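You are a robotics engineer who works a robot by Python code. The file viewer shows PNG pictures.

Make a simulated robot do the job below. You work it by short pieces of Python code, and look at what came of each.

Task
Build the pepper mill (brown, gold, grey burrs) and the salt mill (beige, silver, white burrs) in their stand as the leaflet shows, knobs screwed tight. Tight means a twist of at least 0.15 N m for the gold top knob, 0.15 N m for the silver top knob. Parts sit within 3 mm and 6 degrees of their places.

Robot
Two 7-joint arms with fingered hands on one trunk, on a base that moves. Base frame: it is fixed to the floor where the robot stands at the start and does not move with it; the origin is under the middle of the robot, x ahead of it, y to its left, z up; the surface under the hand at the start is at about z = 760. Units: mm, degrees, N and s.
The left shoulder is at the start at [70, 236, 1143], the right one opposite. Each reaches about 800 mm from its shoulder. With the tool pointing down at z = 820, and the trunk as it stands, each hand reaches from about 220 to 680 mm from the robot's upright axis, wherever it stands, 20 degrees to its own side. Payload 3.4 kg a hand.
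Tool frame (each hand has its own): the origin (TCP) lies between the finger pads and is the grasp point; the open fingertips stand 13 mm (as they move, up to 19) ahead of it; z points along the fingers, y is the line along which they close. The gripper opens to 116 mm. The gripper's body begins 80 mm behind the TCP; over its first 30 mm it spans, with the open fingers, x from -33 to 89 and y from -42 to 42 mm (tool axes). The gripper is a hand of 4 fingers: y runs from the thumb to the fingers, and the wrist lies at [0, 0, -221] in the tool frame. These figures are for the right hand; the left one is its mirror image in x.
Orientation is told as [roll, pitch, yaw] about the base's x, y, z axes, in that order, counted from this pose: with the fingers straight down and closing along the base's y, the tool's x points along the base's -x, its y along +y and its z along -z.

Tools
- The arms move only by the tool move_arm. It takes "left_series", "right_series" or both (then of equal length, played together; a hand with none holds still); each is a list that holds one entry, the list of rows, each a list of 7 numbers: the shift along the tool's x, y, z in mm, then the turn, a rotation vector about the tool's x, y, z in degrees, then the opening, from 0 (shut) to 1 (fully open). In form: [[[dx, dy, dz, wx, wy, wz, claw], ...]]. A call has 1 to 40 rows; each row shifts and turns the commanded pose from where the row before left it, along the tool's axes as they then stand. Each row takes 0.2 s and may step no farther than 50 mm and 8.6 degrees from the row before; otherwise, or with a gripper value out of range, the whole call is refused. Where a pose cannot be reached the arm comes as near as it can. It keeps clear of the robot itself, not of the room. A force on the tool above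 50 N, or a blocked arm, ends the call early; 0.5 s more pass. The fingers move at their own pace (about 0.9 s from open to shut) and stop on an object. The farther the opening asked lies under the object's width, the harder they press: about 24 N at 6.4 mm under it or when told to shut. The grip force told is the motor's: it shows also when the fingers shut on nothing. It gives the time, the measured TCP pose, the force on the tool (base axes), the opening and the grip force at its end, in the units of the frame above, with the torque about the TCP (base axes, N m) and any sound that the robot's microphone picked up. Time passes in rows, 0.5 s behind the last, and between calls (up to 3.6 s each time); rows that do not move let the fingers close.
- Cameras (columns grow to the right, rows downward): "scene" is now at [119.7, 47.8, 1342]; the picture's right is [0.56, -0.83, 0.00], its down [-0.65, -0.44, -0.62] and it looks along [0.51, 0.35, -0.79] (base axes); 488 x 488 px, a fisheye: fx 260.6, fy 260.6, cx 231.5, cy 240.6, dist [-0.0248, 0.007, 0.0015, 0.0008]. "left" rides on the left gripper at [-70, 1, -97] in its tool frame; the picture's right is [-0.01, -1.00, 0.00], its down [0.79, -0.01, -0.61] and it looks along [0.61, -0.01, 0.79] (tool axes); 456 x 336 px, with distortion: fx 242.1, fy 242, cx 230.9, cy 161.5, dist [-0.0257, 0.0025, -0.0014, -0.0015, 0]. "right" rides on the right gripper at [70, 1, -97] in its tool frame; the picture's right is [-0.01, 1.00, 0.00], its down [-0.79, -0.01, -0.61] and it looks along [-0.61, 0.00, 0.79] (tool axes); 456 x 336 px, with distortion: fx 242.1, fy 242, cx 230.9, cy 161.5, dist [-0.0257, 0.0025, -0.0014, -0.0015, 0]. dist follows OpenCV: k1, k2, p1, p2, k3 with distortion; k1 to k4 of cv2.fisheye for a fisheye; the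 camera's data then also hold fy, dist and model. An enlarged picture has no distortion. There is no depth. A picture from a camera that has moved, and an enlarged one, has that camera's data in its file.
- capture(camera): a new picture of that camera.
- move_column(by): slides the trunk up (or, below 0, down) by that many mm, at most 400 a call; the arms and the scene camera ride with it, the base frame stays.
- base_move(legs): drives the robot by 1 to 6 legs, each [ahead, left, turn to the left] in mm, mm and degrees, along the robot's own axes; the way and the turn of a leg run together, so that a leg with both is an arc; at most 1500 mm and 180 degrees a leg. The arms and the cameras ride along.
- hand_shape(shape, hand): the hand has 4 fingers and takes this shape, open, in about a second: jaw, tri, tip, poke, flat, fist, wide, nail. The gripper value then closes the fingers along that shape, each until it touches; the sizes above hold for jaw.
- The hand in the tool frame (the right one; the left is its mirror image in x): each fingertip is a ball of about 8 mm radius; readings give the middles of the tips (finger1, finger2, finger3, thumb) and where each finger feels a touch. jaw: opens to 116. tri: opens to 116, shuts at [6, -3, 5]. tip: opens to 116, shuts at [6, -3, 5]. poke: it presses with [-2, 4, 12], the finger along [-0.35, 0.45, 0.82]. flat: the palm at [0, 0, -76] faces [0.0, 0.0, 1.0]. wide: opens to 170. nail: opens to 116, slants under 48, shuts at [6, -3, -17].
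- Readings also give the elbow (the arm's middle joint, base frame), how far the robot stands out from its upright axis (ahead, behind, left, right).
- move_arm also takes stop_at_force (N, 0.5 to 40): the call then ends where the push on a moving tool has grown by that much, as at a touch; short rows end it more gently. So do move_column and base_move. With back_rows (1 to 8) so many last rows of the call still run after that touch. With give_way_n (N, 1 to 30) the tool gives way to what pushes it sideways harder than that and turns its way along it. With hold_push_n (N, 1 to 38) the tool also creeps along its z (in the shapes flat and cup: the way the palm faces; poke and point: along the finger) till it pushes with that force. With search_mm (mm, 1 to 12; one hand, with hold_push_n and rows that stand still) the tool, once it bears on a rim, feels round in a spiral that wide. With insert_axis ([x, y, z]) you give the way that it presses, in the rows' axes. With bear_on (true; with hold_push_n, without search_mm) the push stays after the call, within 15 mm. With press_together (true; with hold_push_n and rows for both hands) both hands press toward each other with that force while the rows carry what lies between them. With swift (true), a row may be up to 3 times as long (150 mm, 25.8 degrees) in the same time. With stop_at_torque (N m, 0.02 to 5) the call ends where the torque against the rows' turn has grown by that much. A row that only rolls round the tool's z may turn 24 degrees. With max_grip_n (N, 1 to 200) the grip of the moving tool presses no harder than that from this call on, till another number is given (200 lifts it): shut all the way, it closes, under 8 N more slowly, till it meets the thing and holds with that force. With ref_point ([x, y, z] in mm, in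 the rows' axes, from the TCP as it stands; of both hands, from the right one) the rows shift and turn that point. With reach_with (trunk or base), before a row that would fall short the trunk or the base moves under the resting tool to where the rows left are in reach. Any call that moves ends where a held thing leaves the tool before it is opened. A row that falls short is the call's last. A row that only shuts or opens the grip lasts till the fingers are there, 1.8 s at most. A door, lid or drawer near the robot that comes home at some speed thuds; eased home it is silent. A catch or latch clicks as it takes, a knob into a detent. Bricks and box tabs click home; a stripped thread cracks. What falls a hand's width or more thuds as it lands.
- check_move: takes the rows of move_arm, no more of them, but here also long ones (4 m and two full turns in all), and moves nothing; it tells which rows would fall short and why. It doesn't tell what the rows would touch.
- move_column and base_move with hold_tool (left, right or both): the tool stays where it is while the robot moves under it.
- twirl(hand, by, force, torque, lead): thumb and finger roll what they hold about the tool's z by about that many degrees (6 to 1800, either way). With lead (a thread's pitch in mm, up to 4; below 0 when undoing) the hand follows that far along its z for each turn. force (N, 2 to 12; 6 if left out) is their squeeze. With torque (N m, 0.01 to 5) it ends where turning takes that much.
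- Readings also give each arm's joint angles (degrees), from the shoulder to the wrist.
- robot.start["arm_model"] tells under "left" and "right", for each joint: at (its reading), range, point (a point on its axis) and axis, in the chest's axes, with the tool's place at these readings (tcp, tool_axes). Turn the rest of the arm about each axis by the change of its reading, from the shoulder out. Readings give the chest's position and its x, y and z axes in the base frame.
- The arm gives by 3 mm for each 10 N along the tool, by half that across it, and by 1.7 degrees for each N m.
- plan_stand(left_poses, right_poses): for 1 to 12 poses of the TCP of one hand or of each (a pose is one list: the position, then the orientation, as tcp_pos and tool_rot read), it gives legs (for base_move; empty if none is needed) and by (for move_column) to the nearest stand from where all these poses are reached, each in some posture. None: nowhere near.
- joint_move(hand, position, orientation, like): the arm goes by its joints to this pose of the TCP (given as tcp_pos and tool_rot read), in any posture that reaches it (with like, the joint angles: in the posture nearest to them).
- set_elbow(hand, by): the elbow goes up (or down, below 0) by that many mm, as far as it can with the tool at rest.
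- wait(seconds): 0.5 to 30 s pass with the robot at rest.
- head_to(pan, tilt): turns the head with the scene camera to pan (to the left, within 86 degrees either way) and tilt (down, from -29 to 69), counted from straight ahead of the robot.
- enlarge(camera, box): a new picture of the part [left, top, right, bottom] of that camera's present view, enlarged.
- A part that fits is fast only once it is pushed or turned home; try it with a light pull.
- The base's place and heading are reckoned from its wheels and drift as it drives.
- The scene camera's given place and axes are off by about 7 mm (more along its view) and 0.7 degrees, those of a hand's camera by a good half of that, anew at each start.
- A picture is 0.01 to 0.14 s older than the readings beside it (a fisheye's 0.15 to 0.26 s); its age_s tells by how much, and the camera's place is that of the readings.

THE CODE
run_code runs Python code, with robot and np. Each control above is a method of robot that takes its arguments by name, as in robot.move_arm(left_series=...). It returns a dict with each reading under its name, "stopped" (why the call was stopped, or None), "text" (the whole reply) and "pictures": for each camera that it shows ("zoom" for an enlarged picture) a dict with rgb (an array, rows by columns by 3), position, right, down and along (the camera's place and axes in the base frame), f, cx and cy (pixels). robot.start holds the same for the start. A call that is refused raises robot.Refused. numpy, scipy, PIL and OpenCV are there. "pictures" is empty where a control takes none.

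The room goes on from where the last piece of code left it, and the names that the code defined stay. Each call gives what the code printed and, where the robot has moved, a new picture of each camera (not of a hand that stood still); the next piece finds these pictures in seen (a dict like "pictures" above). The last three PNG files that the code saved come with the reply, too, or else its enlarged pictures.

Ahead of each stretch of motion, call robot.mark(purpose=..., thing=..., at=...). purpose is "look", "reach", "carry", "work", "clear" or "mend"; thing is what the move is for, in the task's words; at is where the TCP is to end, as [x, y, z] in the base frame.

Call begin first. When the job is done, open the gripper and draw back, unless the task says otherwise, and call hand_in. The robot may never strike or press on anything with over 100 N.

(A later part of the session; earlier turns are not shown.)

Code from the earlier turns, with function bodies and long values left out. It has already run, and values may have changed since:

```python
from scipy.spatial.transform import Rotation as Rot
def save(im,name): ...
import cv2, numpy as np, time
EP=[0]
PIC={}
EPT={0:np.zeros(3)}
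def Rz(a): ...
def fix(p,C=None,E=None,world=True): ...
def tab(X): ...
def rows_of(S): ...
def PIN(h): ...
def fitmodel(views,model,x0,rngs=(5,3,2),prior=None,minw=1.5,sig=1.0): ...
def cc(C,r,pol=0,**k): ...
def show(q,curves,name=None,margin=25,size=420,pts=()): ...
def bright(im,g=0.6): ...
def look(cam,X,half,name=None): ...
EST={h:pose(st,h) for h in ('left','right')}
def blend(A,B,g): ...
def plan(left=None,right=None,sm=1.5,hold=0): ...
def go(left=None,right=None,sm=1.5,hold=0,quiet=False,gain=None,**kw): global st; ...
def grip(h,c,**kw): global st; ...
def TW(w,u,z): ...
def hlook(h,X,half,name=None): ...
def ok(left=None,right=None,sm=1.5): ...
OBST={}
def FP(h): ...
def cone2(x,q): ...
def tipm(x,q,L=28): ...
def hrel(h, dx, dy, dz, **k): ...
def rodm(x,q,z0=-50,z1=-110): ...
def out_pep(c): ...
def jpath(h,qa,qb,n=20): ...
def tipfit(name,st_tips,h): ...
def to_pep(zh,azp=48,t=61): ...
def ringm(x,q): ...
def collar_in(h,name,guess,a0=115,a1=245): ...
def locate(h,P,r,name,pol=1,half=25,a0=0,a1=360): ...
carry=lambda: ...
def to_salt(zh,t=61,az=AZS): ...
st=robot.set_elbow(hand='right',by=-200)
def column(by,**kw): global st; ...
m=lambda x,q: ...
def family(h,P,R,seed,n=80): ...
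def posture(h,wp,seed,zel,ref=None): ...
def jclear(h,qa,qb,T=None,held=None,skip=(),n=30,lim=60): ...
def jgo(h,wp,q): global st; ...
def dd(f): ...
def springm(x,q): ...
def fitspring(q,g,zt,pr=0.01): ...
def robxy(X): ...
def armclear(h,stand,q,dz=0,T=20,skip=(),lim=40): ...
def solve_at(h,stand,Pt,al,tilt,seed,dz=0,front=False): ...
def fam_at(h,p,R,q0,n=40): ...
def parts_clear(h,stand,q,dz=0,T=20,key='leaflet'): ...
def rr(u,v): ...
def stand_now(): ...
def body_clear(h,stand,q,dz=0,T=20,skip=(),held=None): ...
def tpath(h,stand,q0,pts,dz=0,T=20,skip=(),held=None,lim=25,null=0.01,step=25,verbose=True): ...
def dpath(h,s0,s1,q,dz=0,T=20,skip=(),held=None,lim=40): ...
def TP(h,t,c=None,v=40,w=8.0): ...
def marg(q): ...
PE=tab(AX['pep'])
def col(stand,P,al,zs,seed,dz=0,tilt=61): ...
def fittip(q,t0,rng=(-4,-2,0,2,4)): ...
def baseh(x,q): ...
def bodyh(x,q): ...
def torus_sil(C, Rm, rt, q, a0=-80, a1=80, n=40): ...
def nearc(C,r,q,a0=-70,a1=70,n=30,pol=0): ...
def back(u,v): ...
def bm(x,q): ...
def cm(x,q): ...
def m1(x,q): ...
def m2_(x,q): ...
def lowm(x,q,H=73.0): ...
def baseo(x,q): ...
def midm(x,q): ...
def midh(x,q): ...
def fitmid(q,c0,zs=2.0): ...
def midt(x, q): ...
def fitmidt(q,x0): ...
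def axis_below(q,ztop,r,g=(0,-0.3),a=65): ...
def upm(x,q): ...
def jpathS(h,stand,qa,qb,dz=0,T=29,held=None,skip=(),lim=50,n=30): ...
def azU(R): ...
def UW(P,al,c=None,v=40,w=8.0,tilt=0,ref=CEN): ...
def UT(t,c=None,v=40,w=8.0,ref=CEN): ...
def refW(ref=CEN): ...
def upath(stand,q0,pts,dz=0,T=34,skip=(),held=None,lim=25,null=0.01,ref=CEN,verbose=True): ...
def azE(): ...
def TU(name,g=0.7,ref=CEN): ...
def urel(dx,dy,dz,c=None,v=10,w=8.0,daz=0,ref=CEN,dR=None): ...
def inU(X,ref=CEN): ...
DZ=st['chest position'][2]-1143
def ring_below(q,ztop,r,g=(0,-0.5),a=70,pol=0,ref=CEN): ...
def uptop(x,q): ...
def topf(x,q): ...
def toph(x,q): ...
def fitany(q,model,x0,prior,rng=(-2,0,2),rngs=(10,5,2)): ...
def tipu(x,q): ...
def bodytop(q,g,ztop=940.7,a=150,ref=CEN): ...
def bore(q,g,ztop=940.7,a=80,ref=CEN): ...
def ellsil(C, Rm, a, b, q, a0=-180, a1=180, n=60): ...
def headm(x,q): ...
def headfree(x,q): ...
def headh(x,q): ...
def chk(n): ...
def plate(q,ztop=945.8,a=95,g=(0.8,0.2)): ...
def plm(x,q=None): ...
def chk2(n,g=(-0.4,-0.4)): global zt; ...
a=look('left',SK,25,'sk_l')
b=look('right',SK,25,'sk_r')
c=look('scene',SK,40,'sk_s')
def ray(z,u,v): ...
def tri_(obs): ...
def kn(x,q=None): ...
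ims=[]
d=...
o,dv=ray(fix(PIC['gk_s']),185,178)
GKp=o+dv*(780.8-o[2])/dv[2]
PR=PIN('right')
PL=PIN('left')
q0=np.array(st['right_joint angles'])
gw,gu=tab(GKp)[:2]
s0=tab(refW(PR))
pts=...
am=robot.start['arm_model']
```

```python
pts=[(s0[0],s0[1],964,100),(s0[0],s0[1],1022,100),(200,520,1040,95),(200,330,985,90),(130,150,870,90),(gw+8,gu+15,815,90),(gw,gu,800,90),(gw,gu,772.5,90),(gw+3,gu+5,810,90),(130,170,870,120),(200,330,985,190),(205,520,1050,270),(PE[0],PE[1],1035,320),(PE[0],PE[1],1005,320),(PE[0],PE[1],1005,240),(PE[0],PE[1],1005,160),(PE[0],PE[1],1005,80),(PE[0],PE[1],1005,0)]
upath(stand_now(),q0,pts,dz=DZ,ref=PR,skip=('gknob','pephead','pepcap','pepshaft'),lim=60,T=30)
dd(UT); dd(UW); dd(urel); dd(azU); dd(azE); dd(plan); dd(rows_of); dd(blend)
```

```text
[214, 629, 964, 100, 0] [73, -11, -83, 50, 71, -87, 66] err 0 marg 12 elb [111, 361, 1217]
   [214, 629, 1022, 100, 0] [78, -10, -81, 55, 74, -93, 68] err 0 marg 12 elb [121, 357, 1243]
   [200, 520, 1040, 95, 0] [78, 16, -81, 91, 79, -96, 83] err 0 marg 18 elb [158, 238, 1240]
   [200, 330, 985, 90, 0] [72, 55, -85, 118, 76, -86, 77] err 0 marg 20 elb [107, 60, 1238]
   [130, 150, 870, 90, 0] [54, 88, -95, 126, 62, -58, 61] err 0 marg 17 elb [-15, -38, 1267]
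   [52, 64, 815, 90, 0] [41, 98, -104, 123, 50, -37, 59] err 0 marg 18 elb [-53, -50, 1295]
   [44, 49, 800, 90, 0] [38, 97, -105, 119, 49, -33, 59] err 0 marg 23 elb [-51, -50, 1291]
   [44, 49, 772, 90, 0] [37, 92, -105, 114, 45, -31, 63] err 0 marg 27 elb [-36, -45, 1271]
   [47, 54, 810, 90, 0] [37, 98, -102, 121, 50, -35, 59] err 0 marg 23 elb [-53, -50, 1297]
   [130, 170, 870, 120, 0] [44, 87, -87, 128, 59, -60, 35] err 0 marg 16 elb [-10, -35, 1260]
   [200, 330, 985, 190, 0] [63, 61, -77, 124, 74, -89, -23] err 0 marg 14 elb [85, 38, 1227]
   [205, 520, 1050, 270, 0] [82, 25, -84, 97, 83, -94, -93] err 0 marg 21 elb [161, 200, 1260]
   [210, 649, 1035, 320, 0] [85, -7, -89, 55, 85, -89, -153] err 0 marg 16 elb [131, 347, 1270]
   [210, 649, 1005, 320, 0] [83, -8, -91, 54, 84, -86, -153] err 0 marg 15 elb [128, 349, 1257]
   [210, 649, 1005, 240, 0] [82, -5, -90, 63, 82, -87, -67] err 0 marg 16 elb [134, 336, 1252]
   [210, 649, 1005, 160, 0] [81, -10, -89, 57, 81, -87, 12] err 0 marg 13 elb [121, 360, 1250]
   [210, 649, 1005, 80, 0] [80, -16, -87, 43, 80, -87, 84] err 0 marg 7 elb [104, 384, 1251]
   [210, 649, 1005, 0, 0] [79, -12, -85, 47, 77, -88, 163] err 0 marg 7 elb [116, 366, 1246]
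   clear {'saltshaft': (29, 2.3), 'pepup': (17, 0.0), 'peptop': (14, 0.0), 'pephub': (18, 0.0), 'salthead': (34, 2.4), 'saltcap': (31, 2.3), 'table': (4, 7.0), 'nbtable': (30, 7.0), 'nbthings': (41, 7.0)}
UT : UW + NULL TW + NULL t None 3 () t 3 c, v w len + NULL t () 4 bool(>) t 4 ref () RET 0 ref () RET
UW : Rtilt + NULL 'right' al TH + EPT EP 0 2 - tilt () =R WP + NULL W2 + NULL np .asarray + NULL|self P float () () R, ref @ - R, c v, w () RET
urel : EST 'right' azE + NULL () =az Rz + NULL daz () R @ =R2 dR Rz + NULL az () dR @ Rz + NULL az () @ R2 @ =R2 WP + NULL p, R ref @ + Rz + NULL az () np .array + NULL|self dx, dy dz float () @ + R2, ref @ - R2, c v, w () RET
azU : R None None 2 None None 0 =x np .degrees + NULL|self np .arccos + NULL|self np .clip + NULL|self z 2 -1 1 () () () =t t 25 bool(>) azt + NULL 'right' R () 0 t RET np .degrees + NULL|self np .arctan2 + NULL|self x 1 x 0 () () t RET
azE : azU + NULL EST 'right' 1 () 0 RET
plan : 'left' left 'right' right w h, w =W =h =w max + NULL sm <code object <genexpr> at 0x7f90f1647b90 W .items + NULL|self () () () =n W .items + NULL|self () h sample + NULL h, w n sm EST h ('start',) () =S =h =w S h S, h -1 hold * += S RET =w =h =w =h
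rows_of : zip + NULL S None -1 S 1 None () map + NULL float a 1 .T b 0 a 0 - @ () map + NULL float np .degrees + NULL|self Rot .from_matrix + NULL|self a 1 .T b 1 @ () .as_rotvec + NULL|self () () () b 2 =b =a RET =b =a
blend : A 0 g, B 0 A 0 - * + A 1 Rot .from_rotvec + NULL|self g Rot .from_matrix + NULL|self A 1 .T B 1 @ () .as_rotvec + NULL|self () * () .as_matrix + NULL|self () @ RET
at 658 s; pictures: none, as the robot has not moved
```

```python
robot.mark(purpose="reach",thing="gold top knob",at=[round(float(v)) for v in TW(gw,gu+19,777)])
W=[UT((s0[0],s0[1],1018,100),v=20,ref=PR),UT((200,520,1042,95),v=40,ref=PR),UT((200,330,985,90),v=42,c=0.4,ref=PR),UT((130,150,875,90),v=42,ref=PR),UT((gw+6,gu+14,820,90),v=32,ref=PR),UT((gw,gu,797,90),v=10,ref=PR)]
ok(right=W)
go(right=W,hold=2)
print(tab(refW(PR)))
```

```text
24 rows: every row is in reach
right meas-cmd [-1.47  0.19  0.7 ] [0.13 0.25 0.14]
right [380.3  17.5 802.7] az,tilt,roll [152.9    0.28  -0.2 ] F [-1.2, -0.2, 0.2] T [0.0, -0.04, -0.01] gap 47.5 grip 0.0 q [30, 96, -98, 118, 47, -32, 62] elb [335.6, -122.0, 1290.9]
t 664.5 stopped: None ["right joints allow a turn about the tool's z of: [110.0, -230.0]"]
[ 43.24  49.15 797.32]
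at 664 s; pictures: scene, right
```

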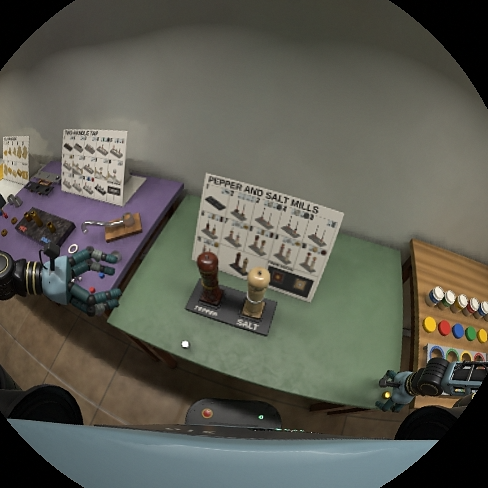

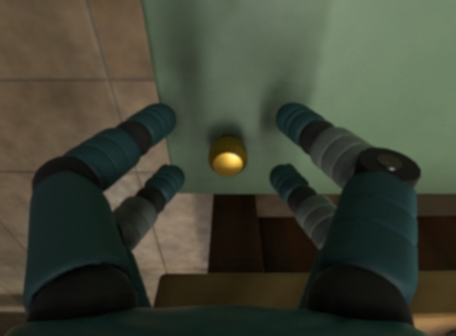

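```python
def Rxy(tx,ty): return Rot.from_rotvec(np.radians([-ty,tx,0])).as_matrix()
KR=[9.1,8.3,12.8,4.8,-5.0]   # cap r, cap z, drum r, drum top, drum bottom (from drum centre)
def knobm(x,q=None):
    c=np.array(x[:3]);R=Rxy(x[3],x[4]) if len(x)>3 else np.eye(3);n=R[:,2]
    return [cc(c+KR[1]*n,KR[0],0,n=48,R=R),cc(c+KR[3]*n,KR[2],0,a0=-80,a1=80,n=24,R=R),cc(c+KR[4]*n,KR[2],0,a0=-80,a1=80,n=24,R=R)]
hlook('right',TW(gw,gu,775),20,'gk1'); q=TU('gk1',0.5,PR)
zc=772.5-refW(PR)[2]
x,e=fitany(q,knobm,[0,0,zc],[5,5,0.5],rng=(-2,0,2),rngs=(14,8,4)); print(np.round(x,2),e,zc)
save(show(q,knobm(x),size=800,margin=60),'a.png')
```

```text
[ -2.65  -0.81 -24.83] (0.21361793104580898, 0.75) -24.816874575967404
at 664 s; pictures: a.png
```

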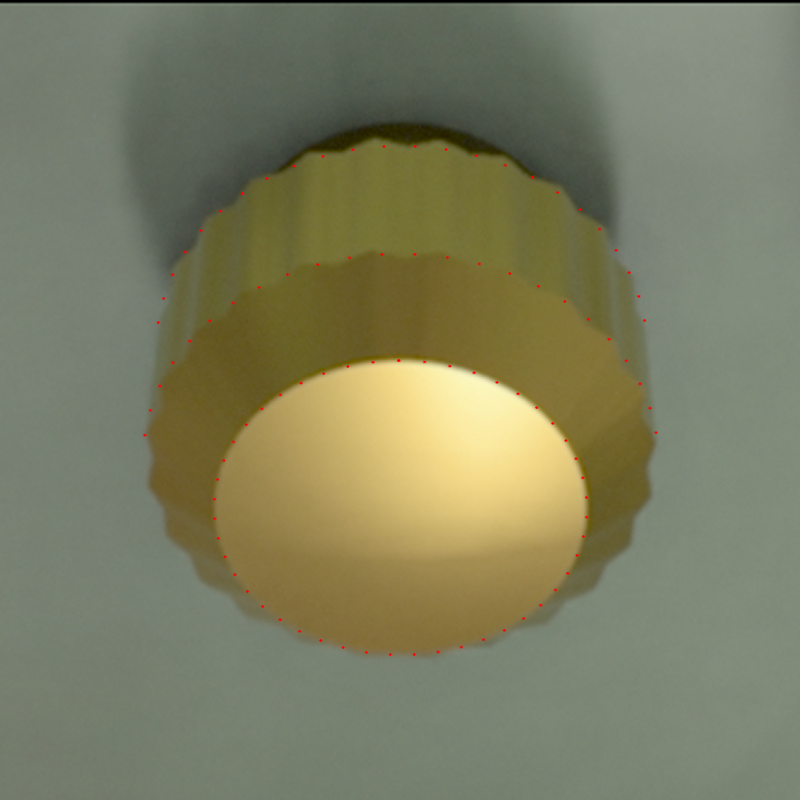

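```python
z0=refW(PR)[2]
go(right=[urel(-2.15,-0.3,-8,v=8,ref=PR),urel(-2.15,-0.3,772.7-z0,v=6,c=0.33,ref=PR)],hold=2)
print(tab(refW(PR)))
def kfit(n,zc,x0=(-0.5,-0.5),tilt=False,half=22,pz=0.7):
    hlook('right',refW(PR)+np.array([0,0,zc]),half,n); q=TU(n,0.5,PR)
    if tilt: x,e=fitany(q,knobm,[x0[0],x0[1],zc,0,0],[5,5,pz,6,6],rng=(-1,0,1),rngs=(14,8,4))
    else: x,e=fitany(q,knobm,[x0[0],x0[1],zc],[5,5,pz],rng=(-1.5,0,1.5),rngs=(14,8,4))
    print(n,np.round(x,2),np.round(e,2),round(zc,2))
    return q,x
q,x=kfit('gk2',772.5-refW(PR)[2],half=30)
def ball(q,C,r=8,n=60):
    v=np.array(C)-q['position'];v/=np.linalg.norm(v);a_=np.cross(v,[0,1,0]);a_/=np.linalg.norm(a_)
    return cc(np.array(C,float),r,0,n=n,R=np.c_[a_,np.cross(v,a_),v])
g=st['right_finger_gap']/2+8
save(show(q,knobm(x)+[ball(q,[-0.5,-0.5+g,0]),ball(q,[-0.5,-0.5-g,0])],size=900,margin=20),'a.png')
```

```text
right meas-cmd [-2.48  1.15 -0.93] [0.06 0.13 0.07]
right [379.5  16.6 776.8] az,tilt,roll [152.9    0.28  -0.2 ] F [-0.5, -0.2, 0.0] T [0.05, 0.01, -0.02] gap 39.2 grip 0.0 q [29, 91, -99, 113, 44, -30, 64] elb [343.8, -113.2, 1273.5]
t 666.1 stopped: None ["right joints allow a turn about the tool's z of: [100.0, -230.0]"]
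[ 43.04  47.46 772.46]
gk2 [-1.58 -0.74  0.54] [0.21 0.79] 0.04
at 666 s; pictures: scene, right, a.png
```

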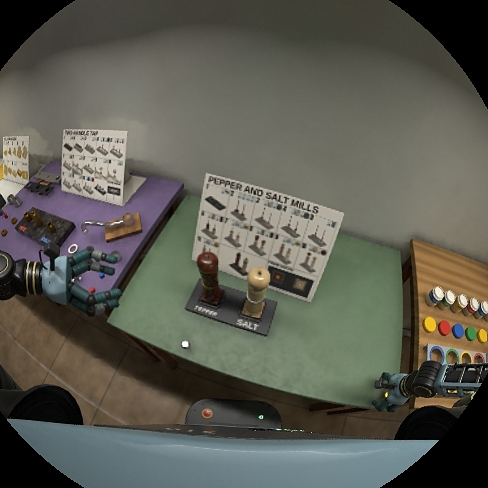

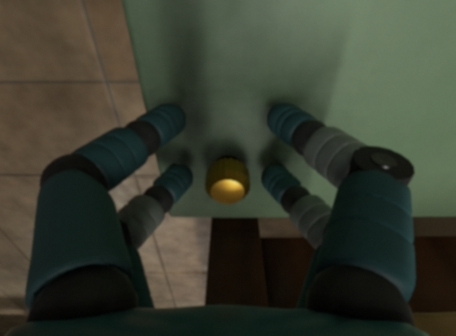

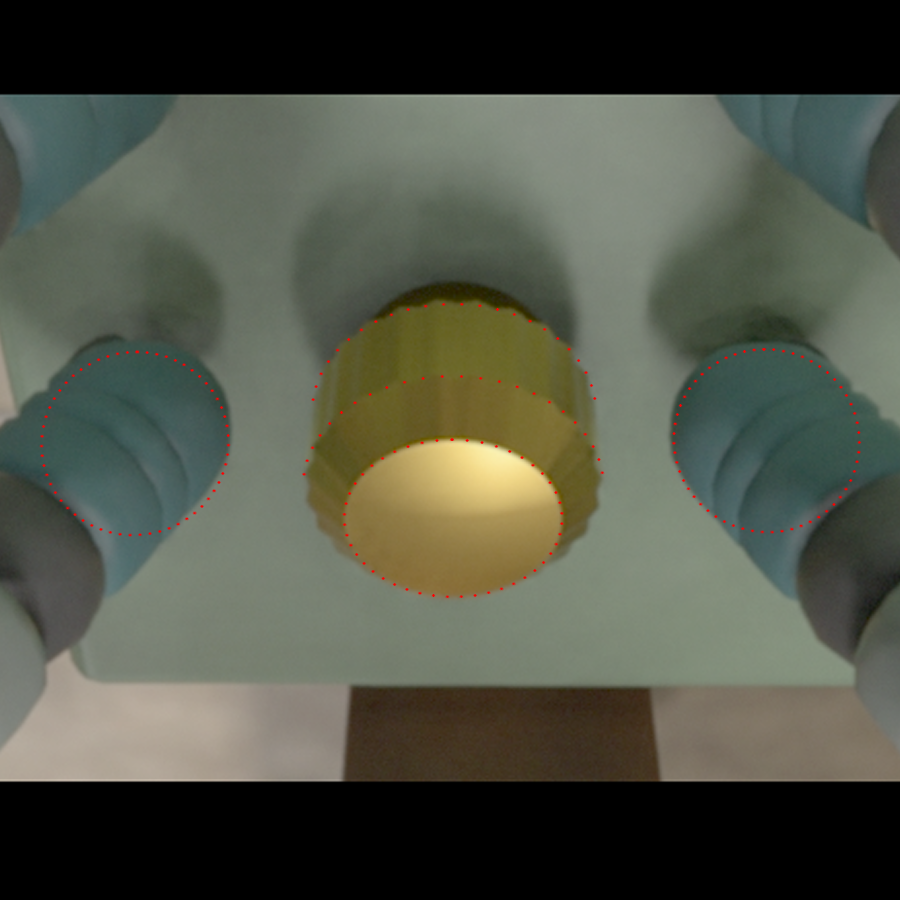

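```python
go(right=[urel(-1.4,0,0,v=1,c=0.28,ref=PR)],hold=2)
print(tab(refW(PR)))
q,x=kfit('gk3',772.5-refW(PR)[2]+0.3,half=30)
g=st['right_finger_gap']/2+8
save(show(q,knobm(x)+[ball(q,[-0.5,-0.5+g,0]),ball(q,[-0.5,-0.5-g,0])],size=800,margin=20),'a.png')
```

```text
right meas-cmd [-0.89  0.19  0.  ] [0.05 0.09 0.05]
right [380.9  14.6 777.5] az,tilt,roll [152.9    0.28  -0.2 ] F [-0.5, -0.5, 0.0] T [0.0, -0.01, 0.01] gap 32.1 grip 0.0 q [29, 91, -99, 113, 45, -30, 64] elb [345.1, -113.2, 1273.5]
t 667.8 stopped: None ["right joints allow a turn about the tool's z of: [100.0, -230.0]"]
[ 42.85  46.18 772.45]
gk3 [ 0.27 -0.92  0.29] [0.26 0.79] 0.35
at 668 s; pictures: scene, right, a.png
```

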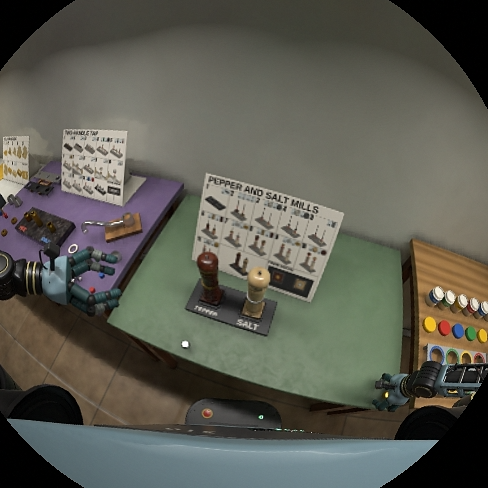

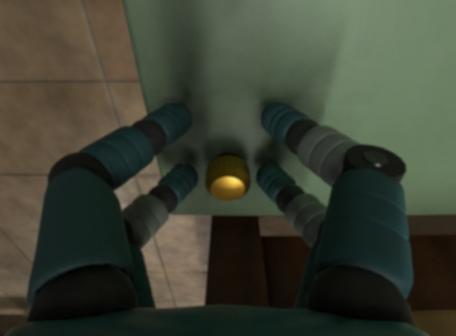

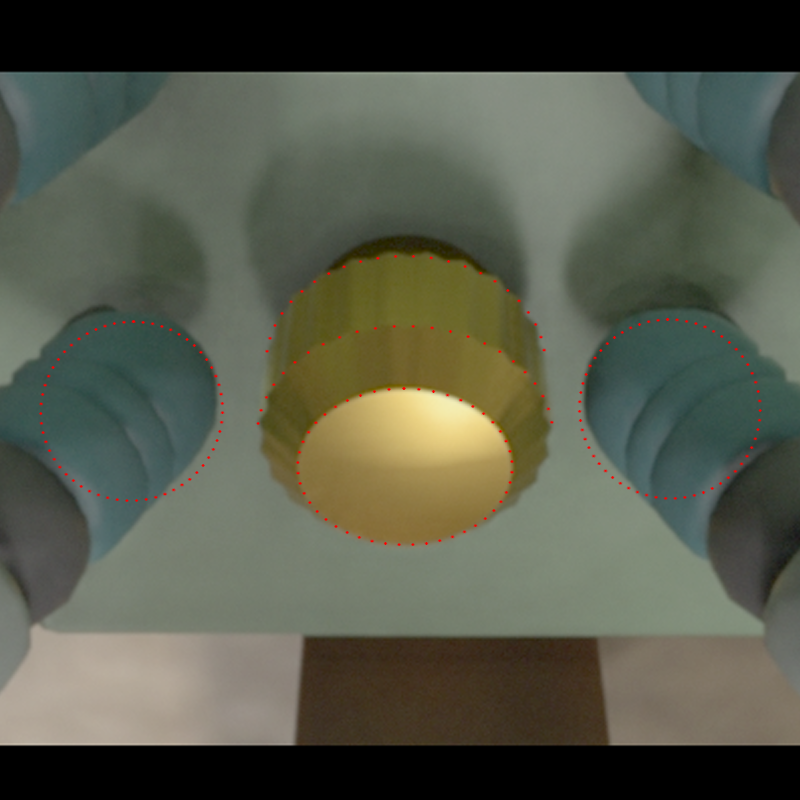

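```python
grip('right',0.12,max_grip_n=8)
print(st['right_fingertips'],st.get('right_touch'))
q,x=kfit('gk4',0.3,x0=(0.2,-0.6),tilt=True,half=30)
save(show(q,knobm(x),size=700,margin=80),'a.png')
```

```text
right [381.1  14.6 777.4] az,tilt,roll [152.9    0.28  -0.2 ] F [-0.5, -0.2, -0.5] T [0.08, 0.05, -0.03] gap 18.4 grip 8.0 q [29, 91, -99, 113, 45, -30, 64] elb [345.1, -113.2, 1273.5]
t 672.9 stopped: None ['right_touch: [-, [-19.4, 11.8, 3.6], [-18.7, -11.2, 3.7], -]', "right joints allow a turn about the tool's z of: [100.0, -230.0]"]
[[18.5, 6.8, 0.4], [-19.1, 17.7, 3.4], [-18.4, -18.4, 4.6], [18.3, -10.3, 2.4]]
[[18.5, 6.8, 0.4], [-19.1, 17.7, 3.4], [-18.4, -18.4, 4.6], [18.3, -10.3, 2.4]] [None, [-19.4, 11.8, 3.6], [-18.7, -11.2, 3.7], None]
gk4 [ 0.42 -0.44  1.24  0.11 -0.18] [0.25 0.8 ] 0.3
at 673 s; pictures: scene, right, a.png
```

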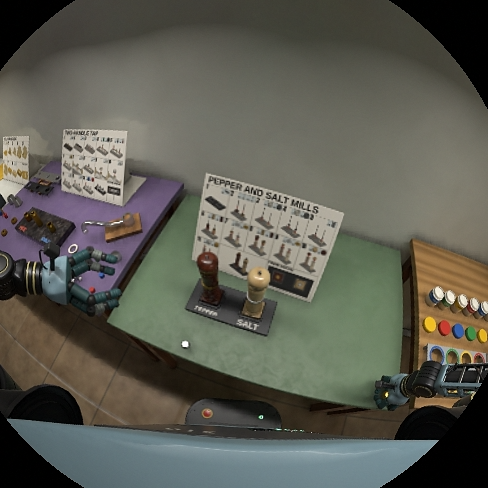

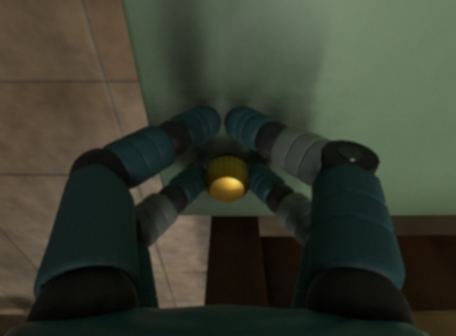

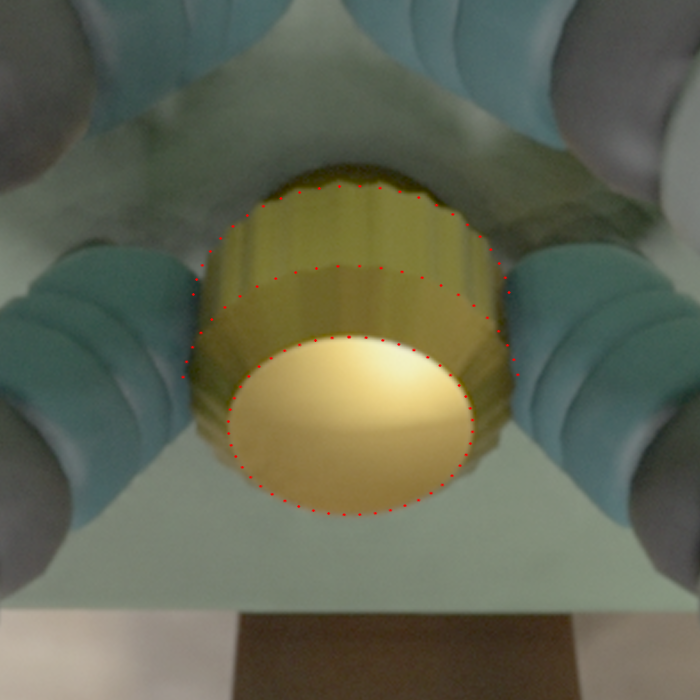

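```python
OBST.pop('gknob',None)
robot.mark(purpose="carry",thing="gold top knob",at=[round(float(v)) for v in TW(PE[0]+15,PE[1]-12,1008)])
s1=tab(refW(PR))
W=[UT((s1[0]+1,s1[1]+2,800,90),v=12,ref=PR),UT((130,170,880,125),v=32,ref=PR),UT((200,330,990,195),v=36,ref=PR),UT((205,520,1055,270),v=36,ref=PR),UT((PE[0],PE[1]-12,1042,316),v=28,ref=PR),UT((PE[0]+0.5,PE[1],1026,322),v=10,ref=PR)]
ok(right=W)
go(right=W,hold=2)
print(tab(refW(PR)))
```

```text
35 rows: every row is in reach
right meas-cmd [ 2.03 -0.6  -0.7 ] [-0.19  0.07 -0.36]
right [ 383.3  614.3 1030.3] az,tilt,roll [-110.6    0.2    0.2] F [-1.1, -0.8, -0.8] T [0.02, -0.01, -0.02] gap 18.3 grip 7.9 q [81, -7, -83, 56, 78, -91, -154] elb [378.6, 307.5, 1250.4]
t 681.1 stopped: None ['right_touch: [-, [-18.5, 12.4, 4.3], [-18.4, -12.4, 3.9], -]', "right joints allow a turn about the tool's z of: [330.0, -10.0]"]
[ 211.61  648.24 1025.65]
at 681 s; pictures: scene, right
```

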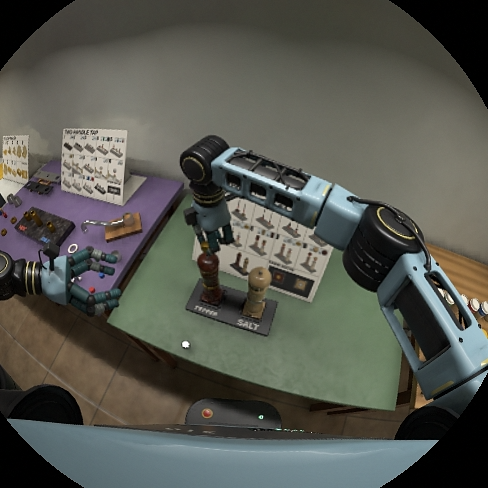

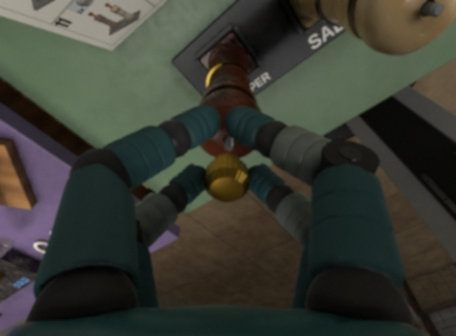

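```python
hlook('right',refW(PR)+np.array([0,0,-8]),26,'gk5'); q=TU('gk5',0.5,PR)
best=None
for t in (0,-10,-20,-30,-40):
    x,e=fitany(q,knobm,[0.4,-0.4,1,t,0],[5,5,1.5,30,6],rng=(-1,1),rngs=(14,8,4)); print(t,np.round(x,2),np.round(e,2))
    if best is None or e[0]-e[1]<best[1]: best=(x,e[0]-e[1])
x=best[0]
save(show(q,knobm(x),size=800,margin=130),'a.png')
zl=look('left',TW(PE[0],PE[1],1005),40,'gk5l'); save(bright(zl['rgb'],0.6),'b.png')
```

```text
0 [ 0.24 -0.42  0.99  0.33  0.24] [0.41 0.69]
-10 [ 0.24 -0.42  0.99  0.33  0.23] [0.42 0.69]
-20 [ 0.24 -0.42  0.99  0.32  0.23] [0.43 0.69]
-30 [ -0.29  -0.58   1.48 -19.25  -2.95] [0.89 0.53]
-40 [  2.01  -0.73   3.77 -41.67   2.69] [0.63 0.55]
at 681 s; pictures: a.png, b.png
```

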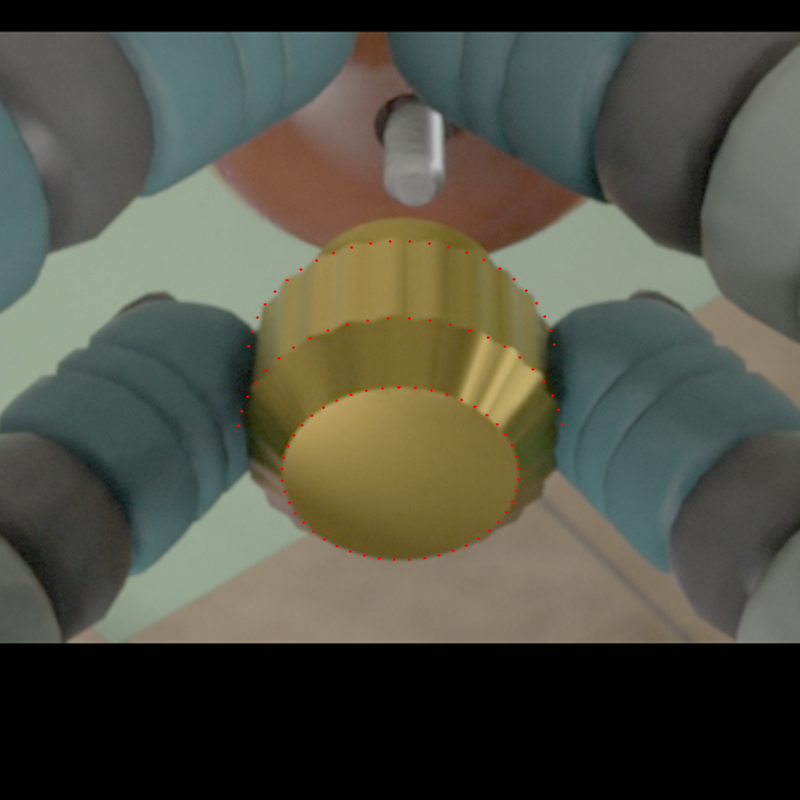

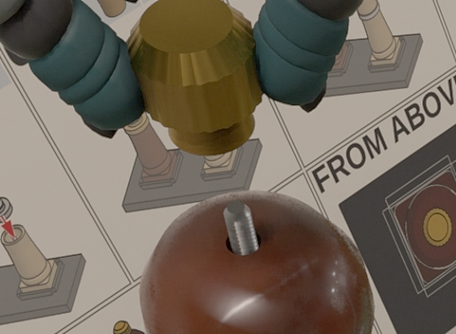

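```python
def toU(z,ref=PR,h='right'):
    # view z (world, from look) -> knob frame of hand h
    p,R=EST[h]; o=refW(ref); Rw=Rz(azE()-EPT[EP[0]][2]) if False else None
    q=dict(z); P=lambda X: inU(X,ref)
    O=P(z['position'])
    q['position']=O
    for k in ('right','down','along'): q[k]=P(np.array(z['position'])+np.array(z[k]))-O
    q['rgb']=bright(z['rgb'],0.55)
    return q
def knobs(x,q):
    # knob model seen from any side
    c=np.array(x[:3]);v=q['position']-c;az=np.degrees(np.arctan2(v[1],v[0]))
    return [cc(c+[0,0,KR[1]],KR[0],0,n=48),cc(c+[0,0,KR[3]],KR[2],0,a0=az-80,a1=az+80,n=24),cc(c+[0,0,KR[4]],KR[2],0,a0=az-80,a1=az+80,n=24),cc(c+[0,0,NB],NR,0,a0=az-60,a1=az+60,n=20)]
NB,NR=-13.0,9.0
zt_=994.1-refW(PR)[2]
xt,et=fitany(q,tipu,[0,-1,zt_],[5,5,0.3],rngs=(14,6,3)); print('tip R',np.round(xt,2),et)
zl=look('left',TW(PE[0],PE[1],1011),27,'gk5l'); ql=toU(zl); print(np.round(ql['position'],1))
xk,ek=fitany(ql,knobs,[0.2,-0.4,1],[5,5,0.3],rng=(-3,0,3),rngs=(14,8,4)); print('knob L',np.round(xk,2),ek)
xtl,etl=fitany(ql,lambda x,q:[cc(x[:3],2.05,0,n=32)],[xk[0],xk[1]-0.5,zt_],[5,5,0.3],rng=(-1,0,1),rngs=(8,4,2)); print('tip L',np.round(xtl,2),etl)
save(show(ql,knobs(xk,ql)+[cc(xtl,2.05,n=20)],size=800,margin=40),'b.png')
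save(show(q,knobs(x,q)+tipu(xt,q),size=800,margin=40),'a.png')
```

```text
tip R [ -0.63  -1.51 -31.54] (0.14210440392396792, 0.68)
[-266.4  -13.9  191.8]
knob L [-1.55  1.23  3.44] (0.8310915392022158, 0.5614035087719298)
tip L [  0.39   0.22 -31.54] (0.7219307584870298, 0.6451612903225806)
at 681 s; pictures: b.png, a.png
```

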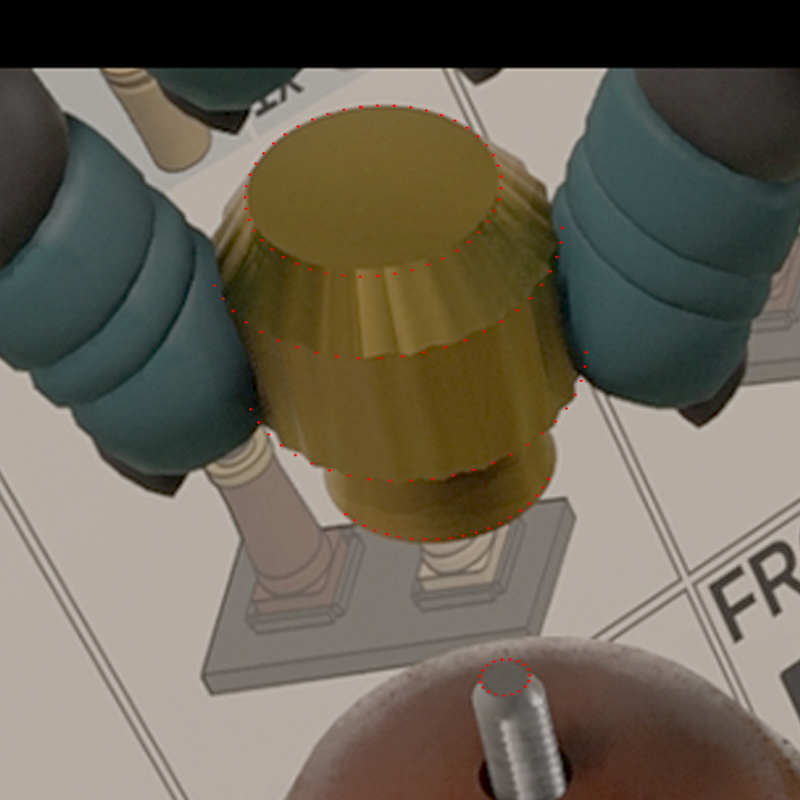

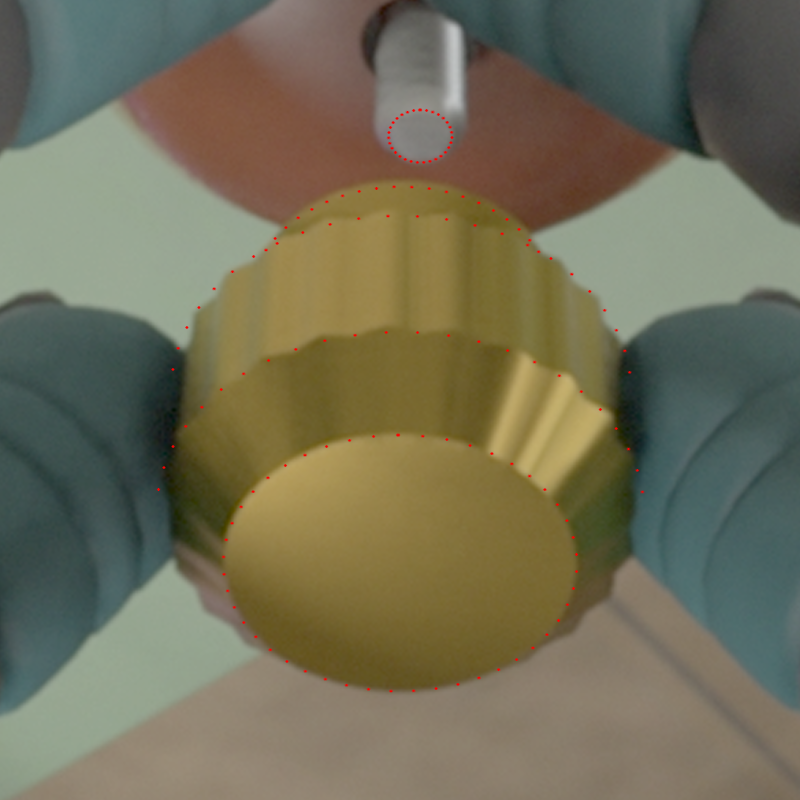

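```python
TIPW_L=None
# tip ray in the static left camera, kept in world coordinates
def fromU(x,ref=PR):
    A=np.array([inU(refW(ref)+e_,ref) for e_ in np.eye(3)]).T-inU(refW(ref),ref)[:,None]
    return refW(ref)+np.linalg.solve(A,np.array(x[:3])-inU(refW(ref),ref))
# tip as the left camera sees it, at true height (offset 1.2 mm)
TIP_L=fromU([0.39-1.195*(-0.2+1.17),0.22,-31.54-0.2+1.17])
zk_read0=refW(PR)[2]; KZ0=fromU([0.24,1.23,2.16])[2]
go(right=[urel(-0.95,-1.05,-16,v=6,ref=PR)],hold=2)
print(tab(refW(PR)))
def relL(n):
    zl=look('left',TW(PE[0],PE[1],refW(PR)[2]-10),24,n); ql=toU(zl)
    zk=inU([0,0,KZ0+refW(PR)[2]-zk_read0],PR)[2] if False else 2.16
    m=lambda x,q:knobs([x[0],x[1],zk],q)
    best=None
    for dx in (-2,0,2):
        xk,ek=fitmodel([ql],m,[0.2+dx,1.2],(16,8,4),prior=np.array([9,9.]))
        if best is None or ek[0]<best[1][0]: best=(xk,ek)
    xk=best[0]; T=inU(TIP_L,PR)
    print('knob L',np.round(xk,2),np.round(best[1],2),'tip',np.round(T,2),'tip-knob',np.round(T-[xk[0],xk[1],zk],2))
    save(show(ql,m(xk,ql)+[cc(T,2.05,n=20),cc(T-[0,0,9.5],3.0,n=20)],size=700,margin=60),'b.png')
    return xk,T
xk,T=relL('gk6l')
q,x=kfit('gk6',0.8,x0=(0.2,-0.5),tilt=True,half=30)
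save(show(q,knobs(x,q),size=700,margin=130),'a.png')
```

```text
right meas-cmd [ 0.67  0.85 -0.55] [-0.22 -0.02 -0.18]
right [ 381.7  614.8 1014.1] az,tilt,roll [-92.17   0.32   0.3 ] F [-1.1, 0.2, -0.2] T [0.0, -0.02, 0.0] gap 18.3 grip 8.0 q [80, -7, -86, 56, 79, -89, -155] elb [376.5, 309.3, 1249.9]
t 682.5 stopped: None ['right_touch: [-, [-18.5, 12.5, 4.4], [-18.2, -11.5, 4.1], -]', "right joints allow a turn about the tool's z of: [330.0, -10.0]"]
[ 210.45  648.16 1009.5 ]
knob L [-0.76  1.34] [0.78 0.54] tip [  0.09   1.   -14.42] tip-knob [  0.86  -0.34 -16.58]
gk6 [ 0.39 -0.48  1.09  0.16  0.8 ] [0.37 0.74] 0.8
at 683 s; pictures: scene, right, b.png, a.png
```

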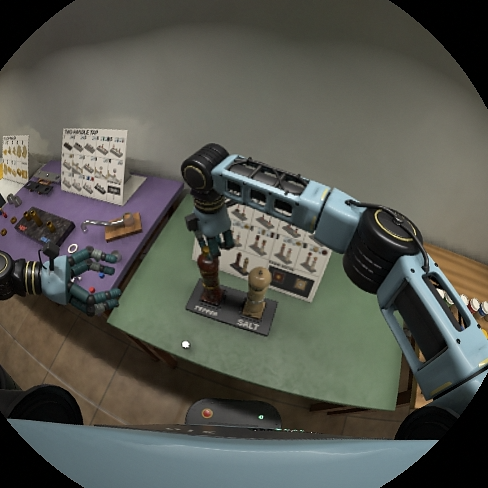

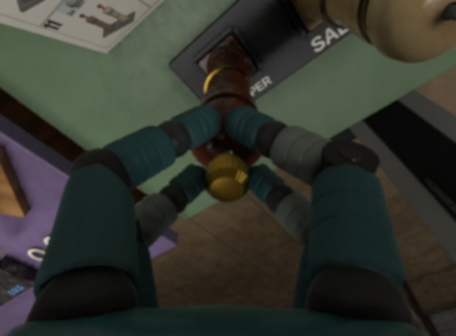

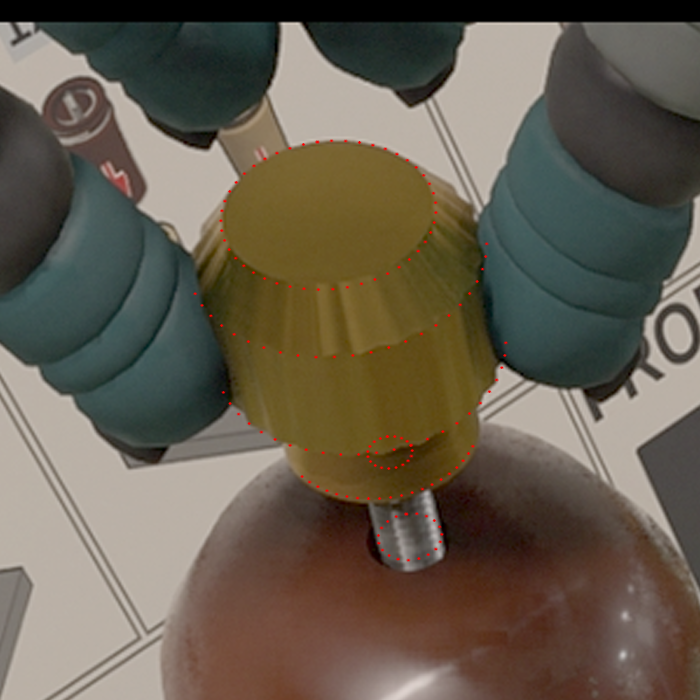

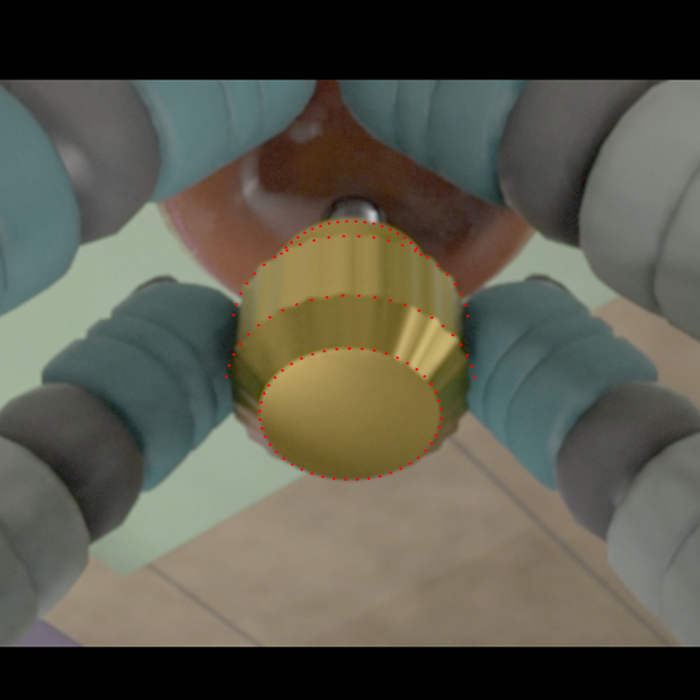

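```python
def holefit(q,zh,g):
    m=lambda x,q:[cc([x[0],x[1],zh],3.85,0,a0=g[2],a1=g[3],n=24)]
    out=[]
    for dx in (-0.7,0,0.7):
        xx,ee=fitmodel([q],m,[g[0]+dx,g[1]],(5,3,2),prior=np.array([9,9.]));out.append((ee[0],xx))
        print(np.round(xx,2),np.round(ee,2))
    xx=min(out,key=lambda t:t[0])[1]
    return xx,show(q,[cc([xx[0],xx[1],zh],3.85,n=30)],size=500,margin=40)
# the earlier picture, in the frame it was taken in
q5=TU('gk5',0.5,PR); q6=TU('gk6',0.5,PR)
h5,i5=holefit(q5,-31.74-9.3,(-0.7,-1.2,10,130))
h6,i6=holefit(q6,-31.74-9.3+16.15,(0.6,-0.5,-50,70))
save(i5,'a.png');save(i6,'b.png')
```

```text
[-0.54 -2.33] [0.37 0.88]
[ 0.45 -1.4 ] [0.1  0.92]
[ 0.45 -1.4 ] [0.1  0.92]
[-0.86 -1.45] [0.58 0.58]
[-0.53 -0.3 ] [0.34 0.79]
[ 0.2  -0.78] [0.3  0.71]
at 683 s; pictures: a.png, b.png
```

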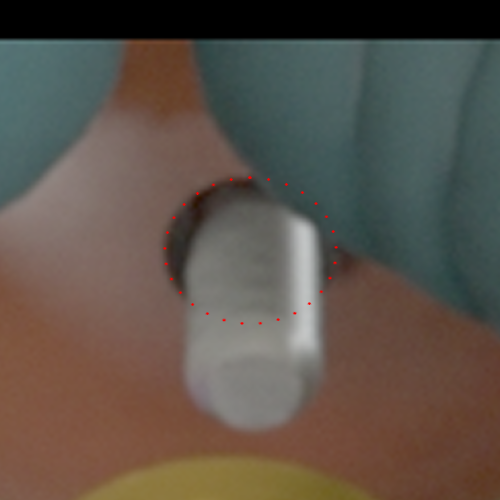

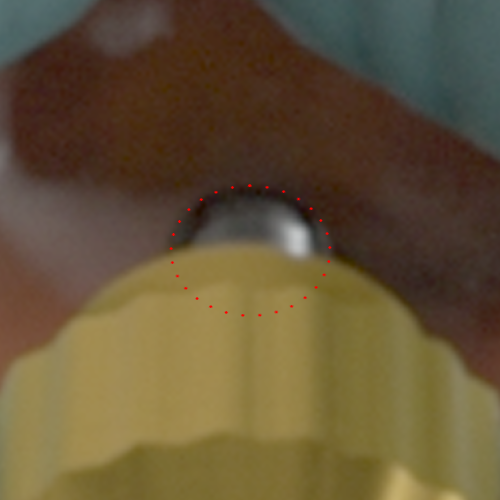

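```python
go(right=[urel(-0.4,-0.35,-1,v=1,ref=PR),urel(-0.4,-0.35,-8,v=1.0,ref=PR)],stop_at_force=2)
print(tab(refW(PR)),st['right_wrist_force'])
xk,T=relL('gk7l')
q,x=kfit('gk7',1.0,x0=(0.2,-0.5),tilt=True,half=30,pz=1.5)
save(show(q,knobs(x,q),size=700,margin=130),'a.png')
```

```text
right meas-cmd [ 0.3  -1.27 -2.01] [-0.13  0.08 -0.13]
right [ 381.   612.7 1004.5] az,tilt,roll [-110.6    0.3    0.3] F [-0.7, 0.9, -0.3] T [0.02, 0.01, 0.03] gap 18.3 grip 8.1 q [79, -7, -86, 55, 79, -88, -155] elb [379.8, 309.5, 1244.9]
t 684.7 stopped: None ['right_touch: [-, [-18.9, 11.2, 4.4], [-17.3, -12.3, 3.7], -]', "right joints allow a turn about the tool's z of: [330.0, -10.0]"]
[ 209.9   647.81 1001.  ] [-0.7, 0.9, -0.3]
knob L [0.96 1.76] [0.87 0.54] tip [ 0.31  1.61 -5.92] tip-knob [-0.65 -0.15 -8.08]
gk7 [ 0.53 -0.52  1.2   0.03  1.04] [0.36 0.76] 1.0
at 685 s; pictures: scene, right, b.png, a.png
```

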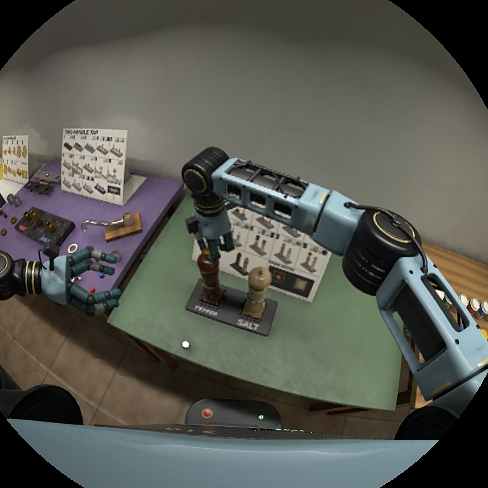

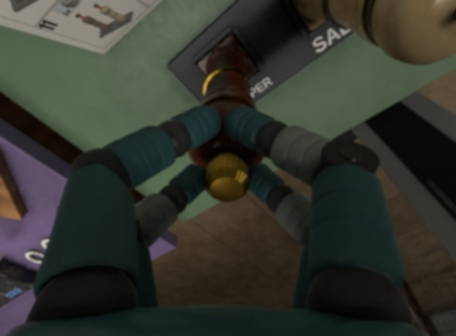

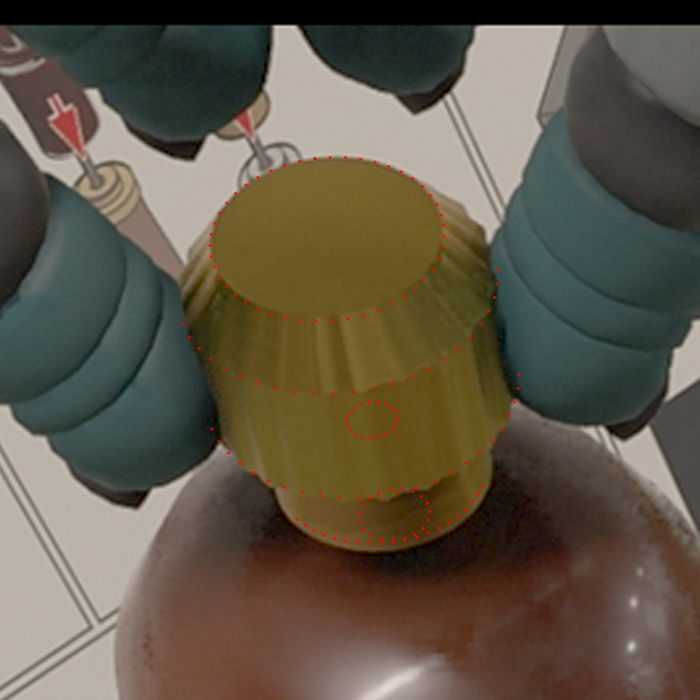

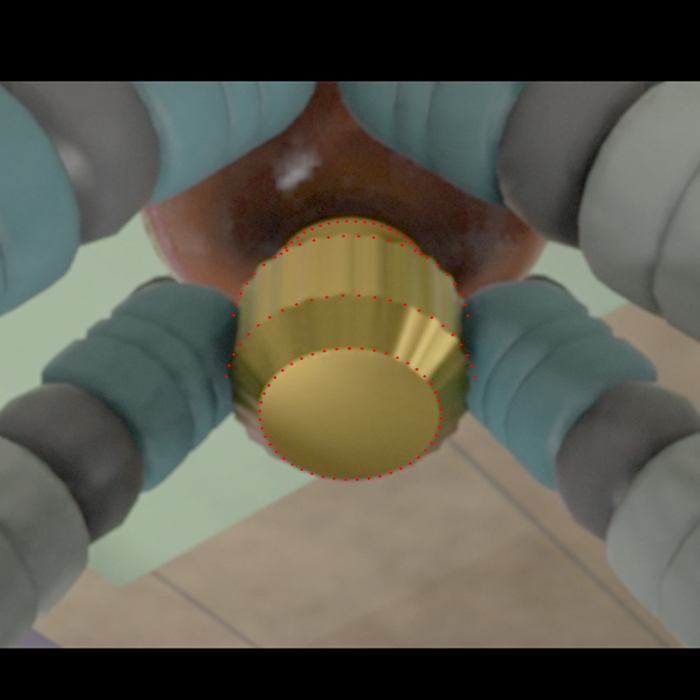

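```python
go(right=[urel(0,0,-7,v=1.0,ref=PR)],stop_at_force=2)
print(tab(refW(PR)),st['right_wrist_force'],st['text'][-300:])
xk,T=relL('gk8l')
q,x=kfit('gk8',1.2,x0=(0.4,-0.5),tilt=True,half=30,pz=1.5)
save(show(q,knobs(x,q),size=700,margin=130),'a.png')
```

```text
right meas-cmd [0.13 0.35 0.  ] [-0.1   0.06 -0.1 ]
right [ 380.9  614.  1004.9] az,tilt,roll [-110.6    0.3    0.3] F [-0.7, -0.2, 1.1] T [-0.01, 0.0, 0.02] gap 18.4 grip 7.8 q [79, -7, -86, 55, 78, -88, -155] elb [378.3, 305.9, 1245.3]
t 686.1 stopped: stopped in row 5 (right hand): the force on the tool changed by as much as was asked; the commanded pose now lies on the row's line, as far along as the tool got ['right_touch: [-, [-19.4, 12.4, 3.7], [-18.2, -12.1, 4.5], -]', "right joints allow a turn about the tool's z of: [330.0, -10.0]", "stopped in row 5 (right hand): the force on the tool changed by as much as was asked; the commanded pose now lies on the row's line, as far along as the tool got"]
[209.96 647.89 999.89] [-0.7, -0.2, 1.1] 3.5, 278.9, 1292.2]
chest axes: [[0.8421, 0.5393, -0.0019], [-0.5393, 0.8421, -0.0018], [0.0007, 0.0025, 1.0]]
head pan, tilt: [5.0, 52.0]
stopped in row 5 (right hand): the force on the tool changed by as much as was asked; the commanded pose now lies on the row's line, as far along as the tool got
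knob L [0.4  1.67] [0.91 0.55] tip [ 0.31  1.52 -4.81] tip-knob [-0.09 -0.15 -6.97]
gk8 [ 0.54 -0.56  1.56 -0.89  0.67] [0.34 0.74] 1.2
at 686 s; pictures: scene, b.png, a.png
```

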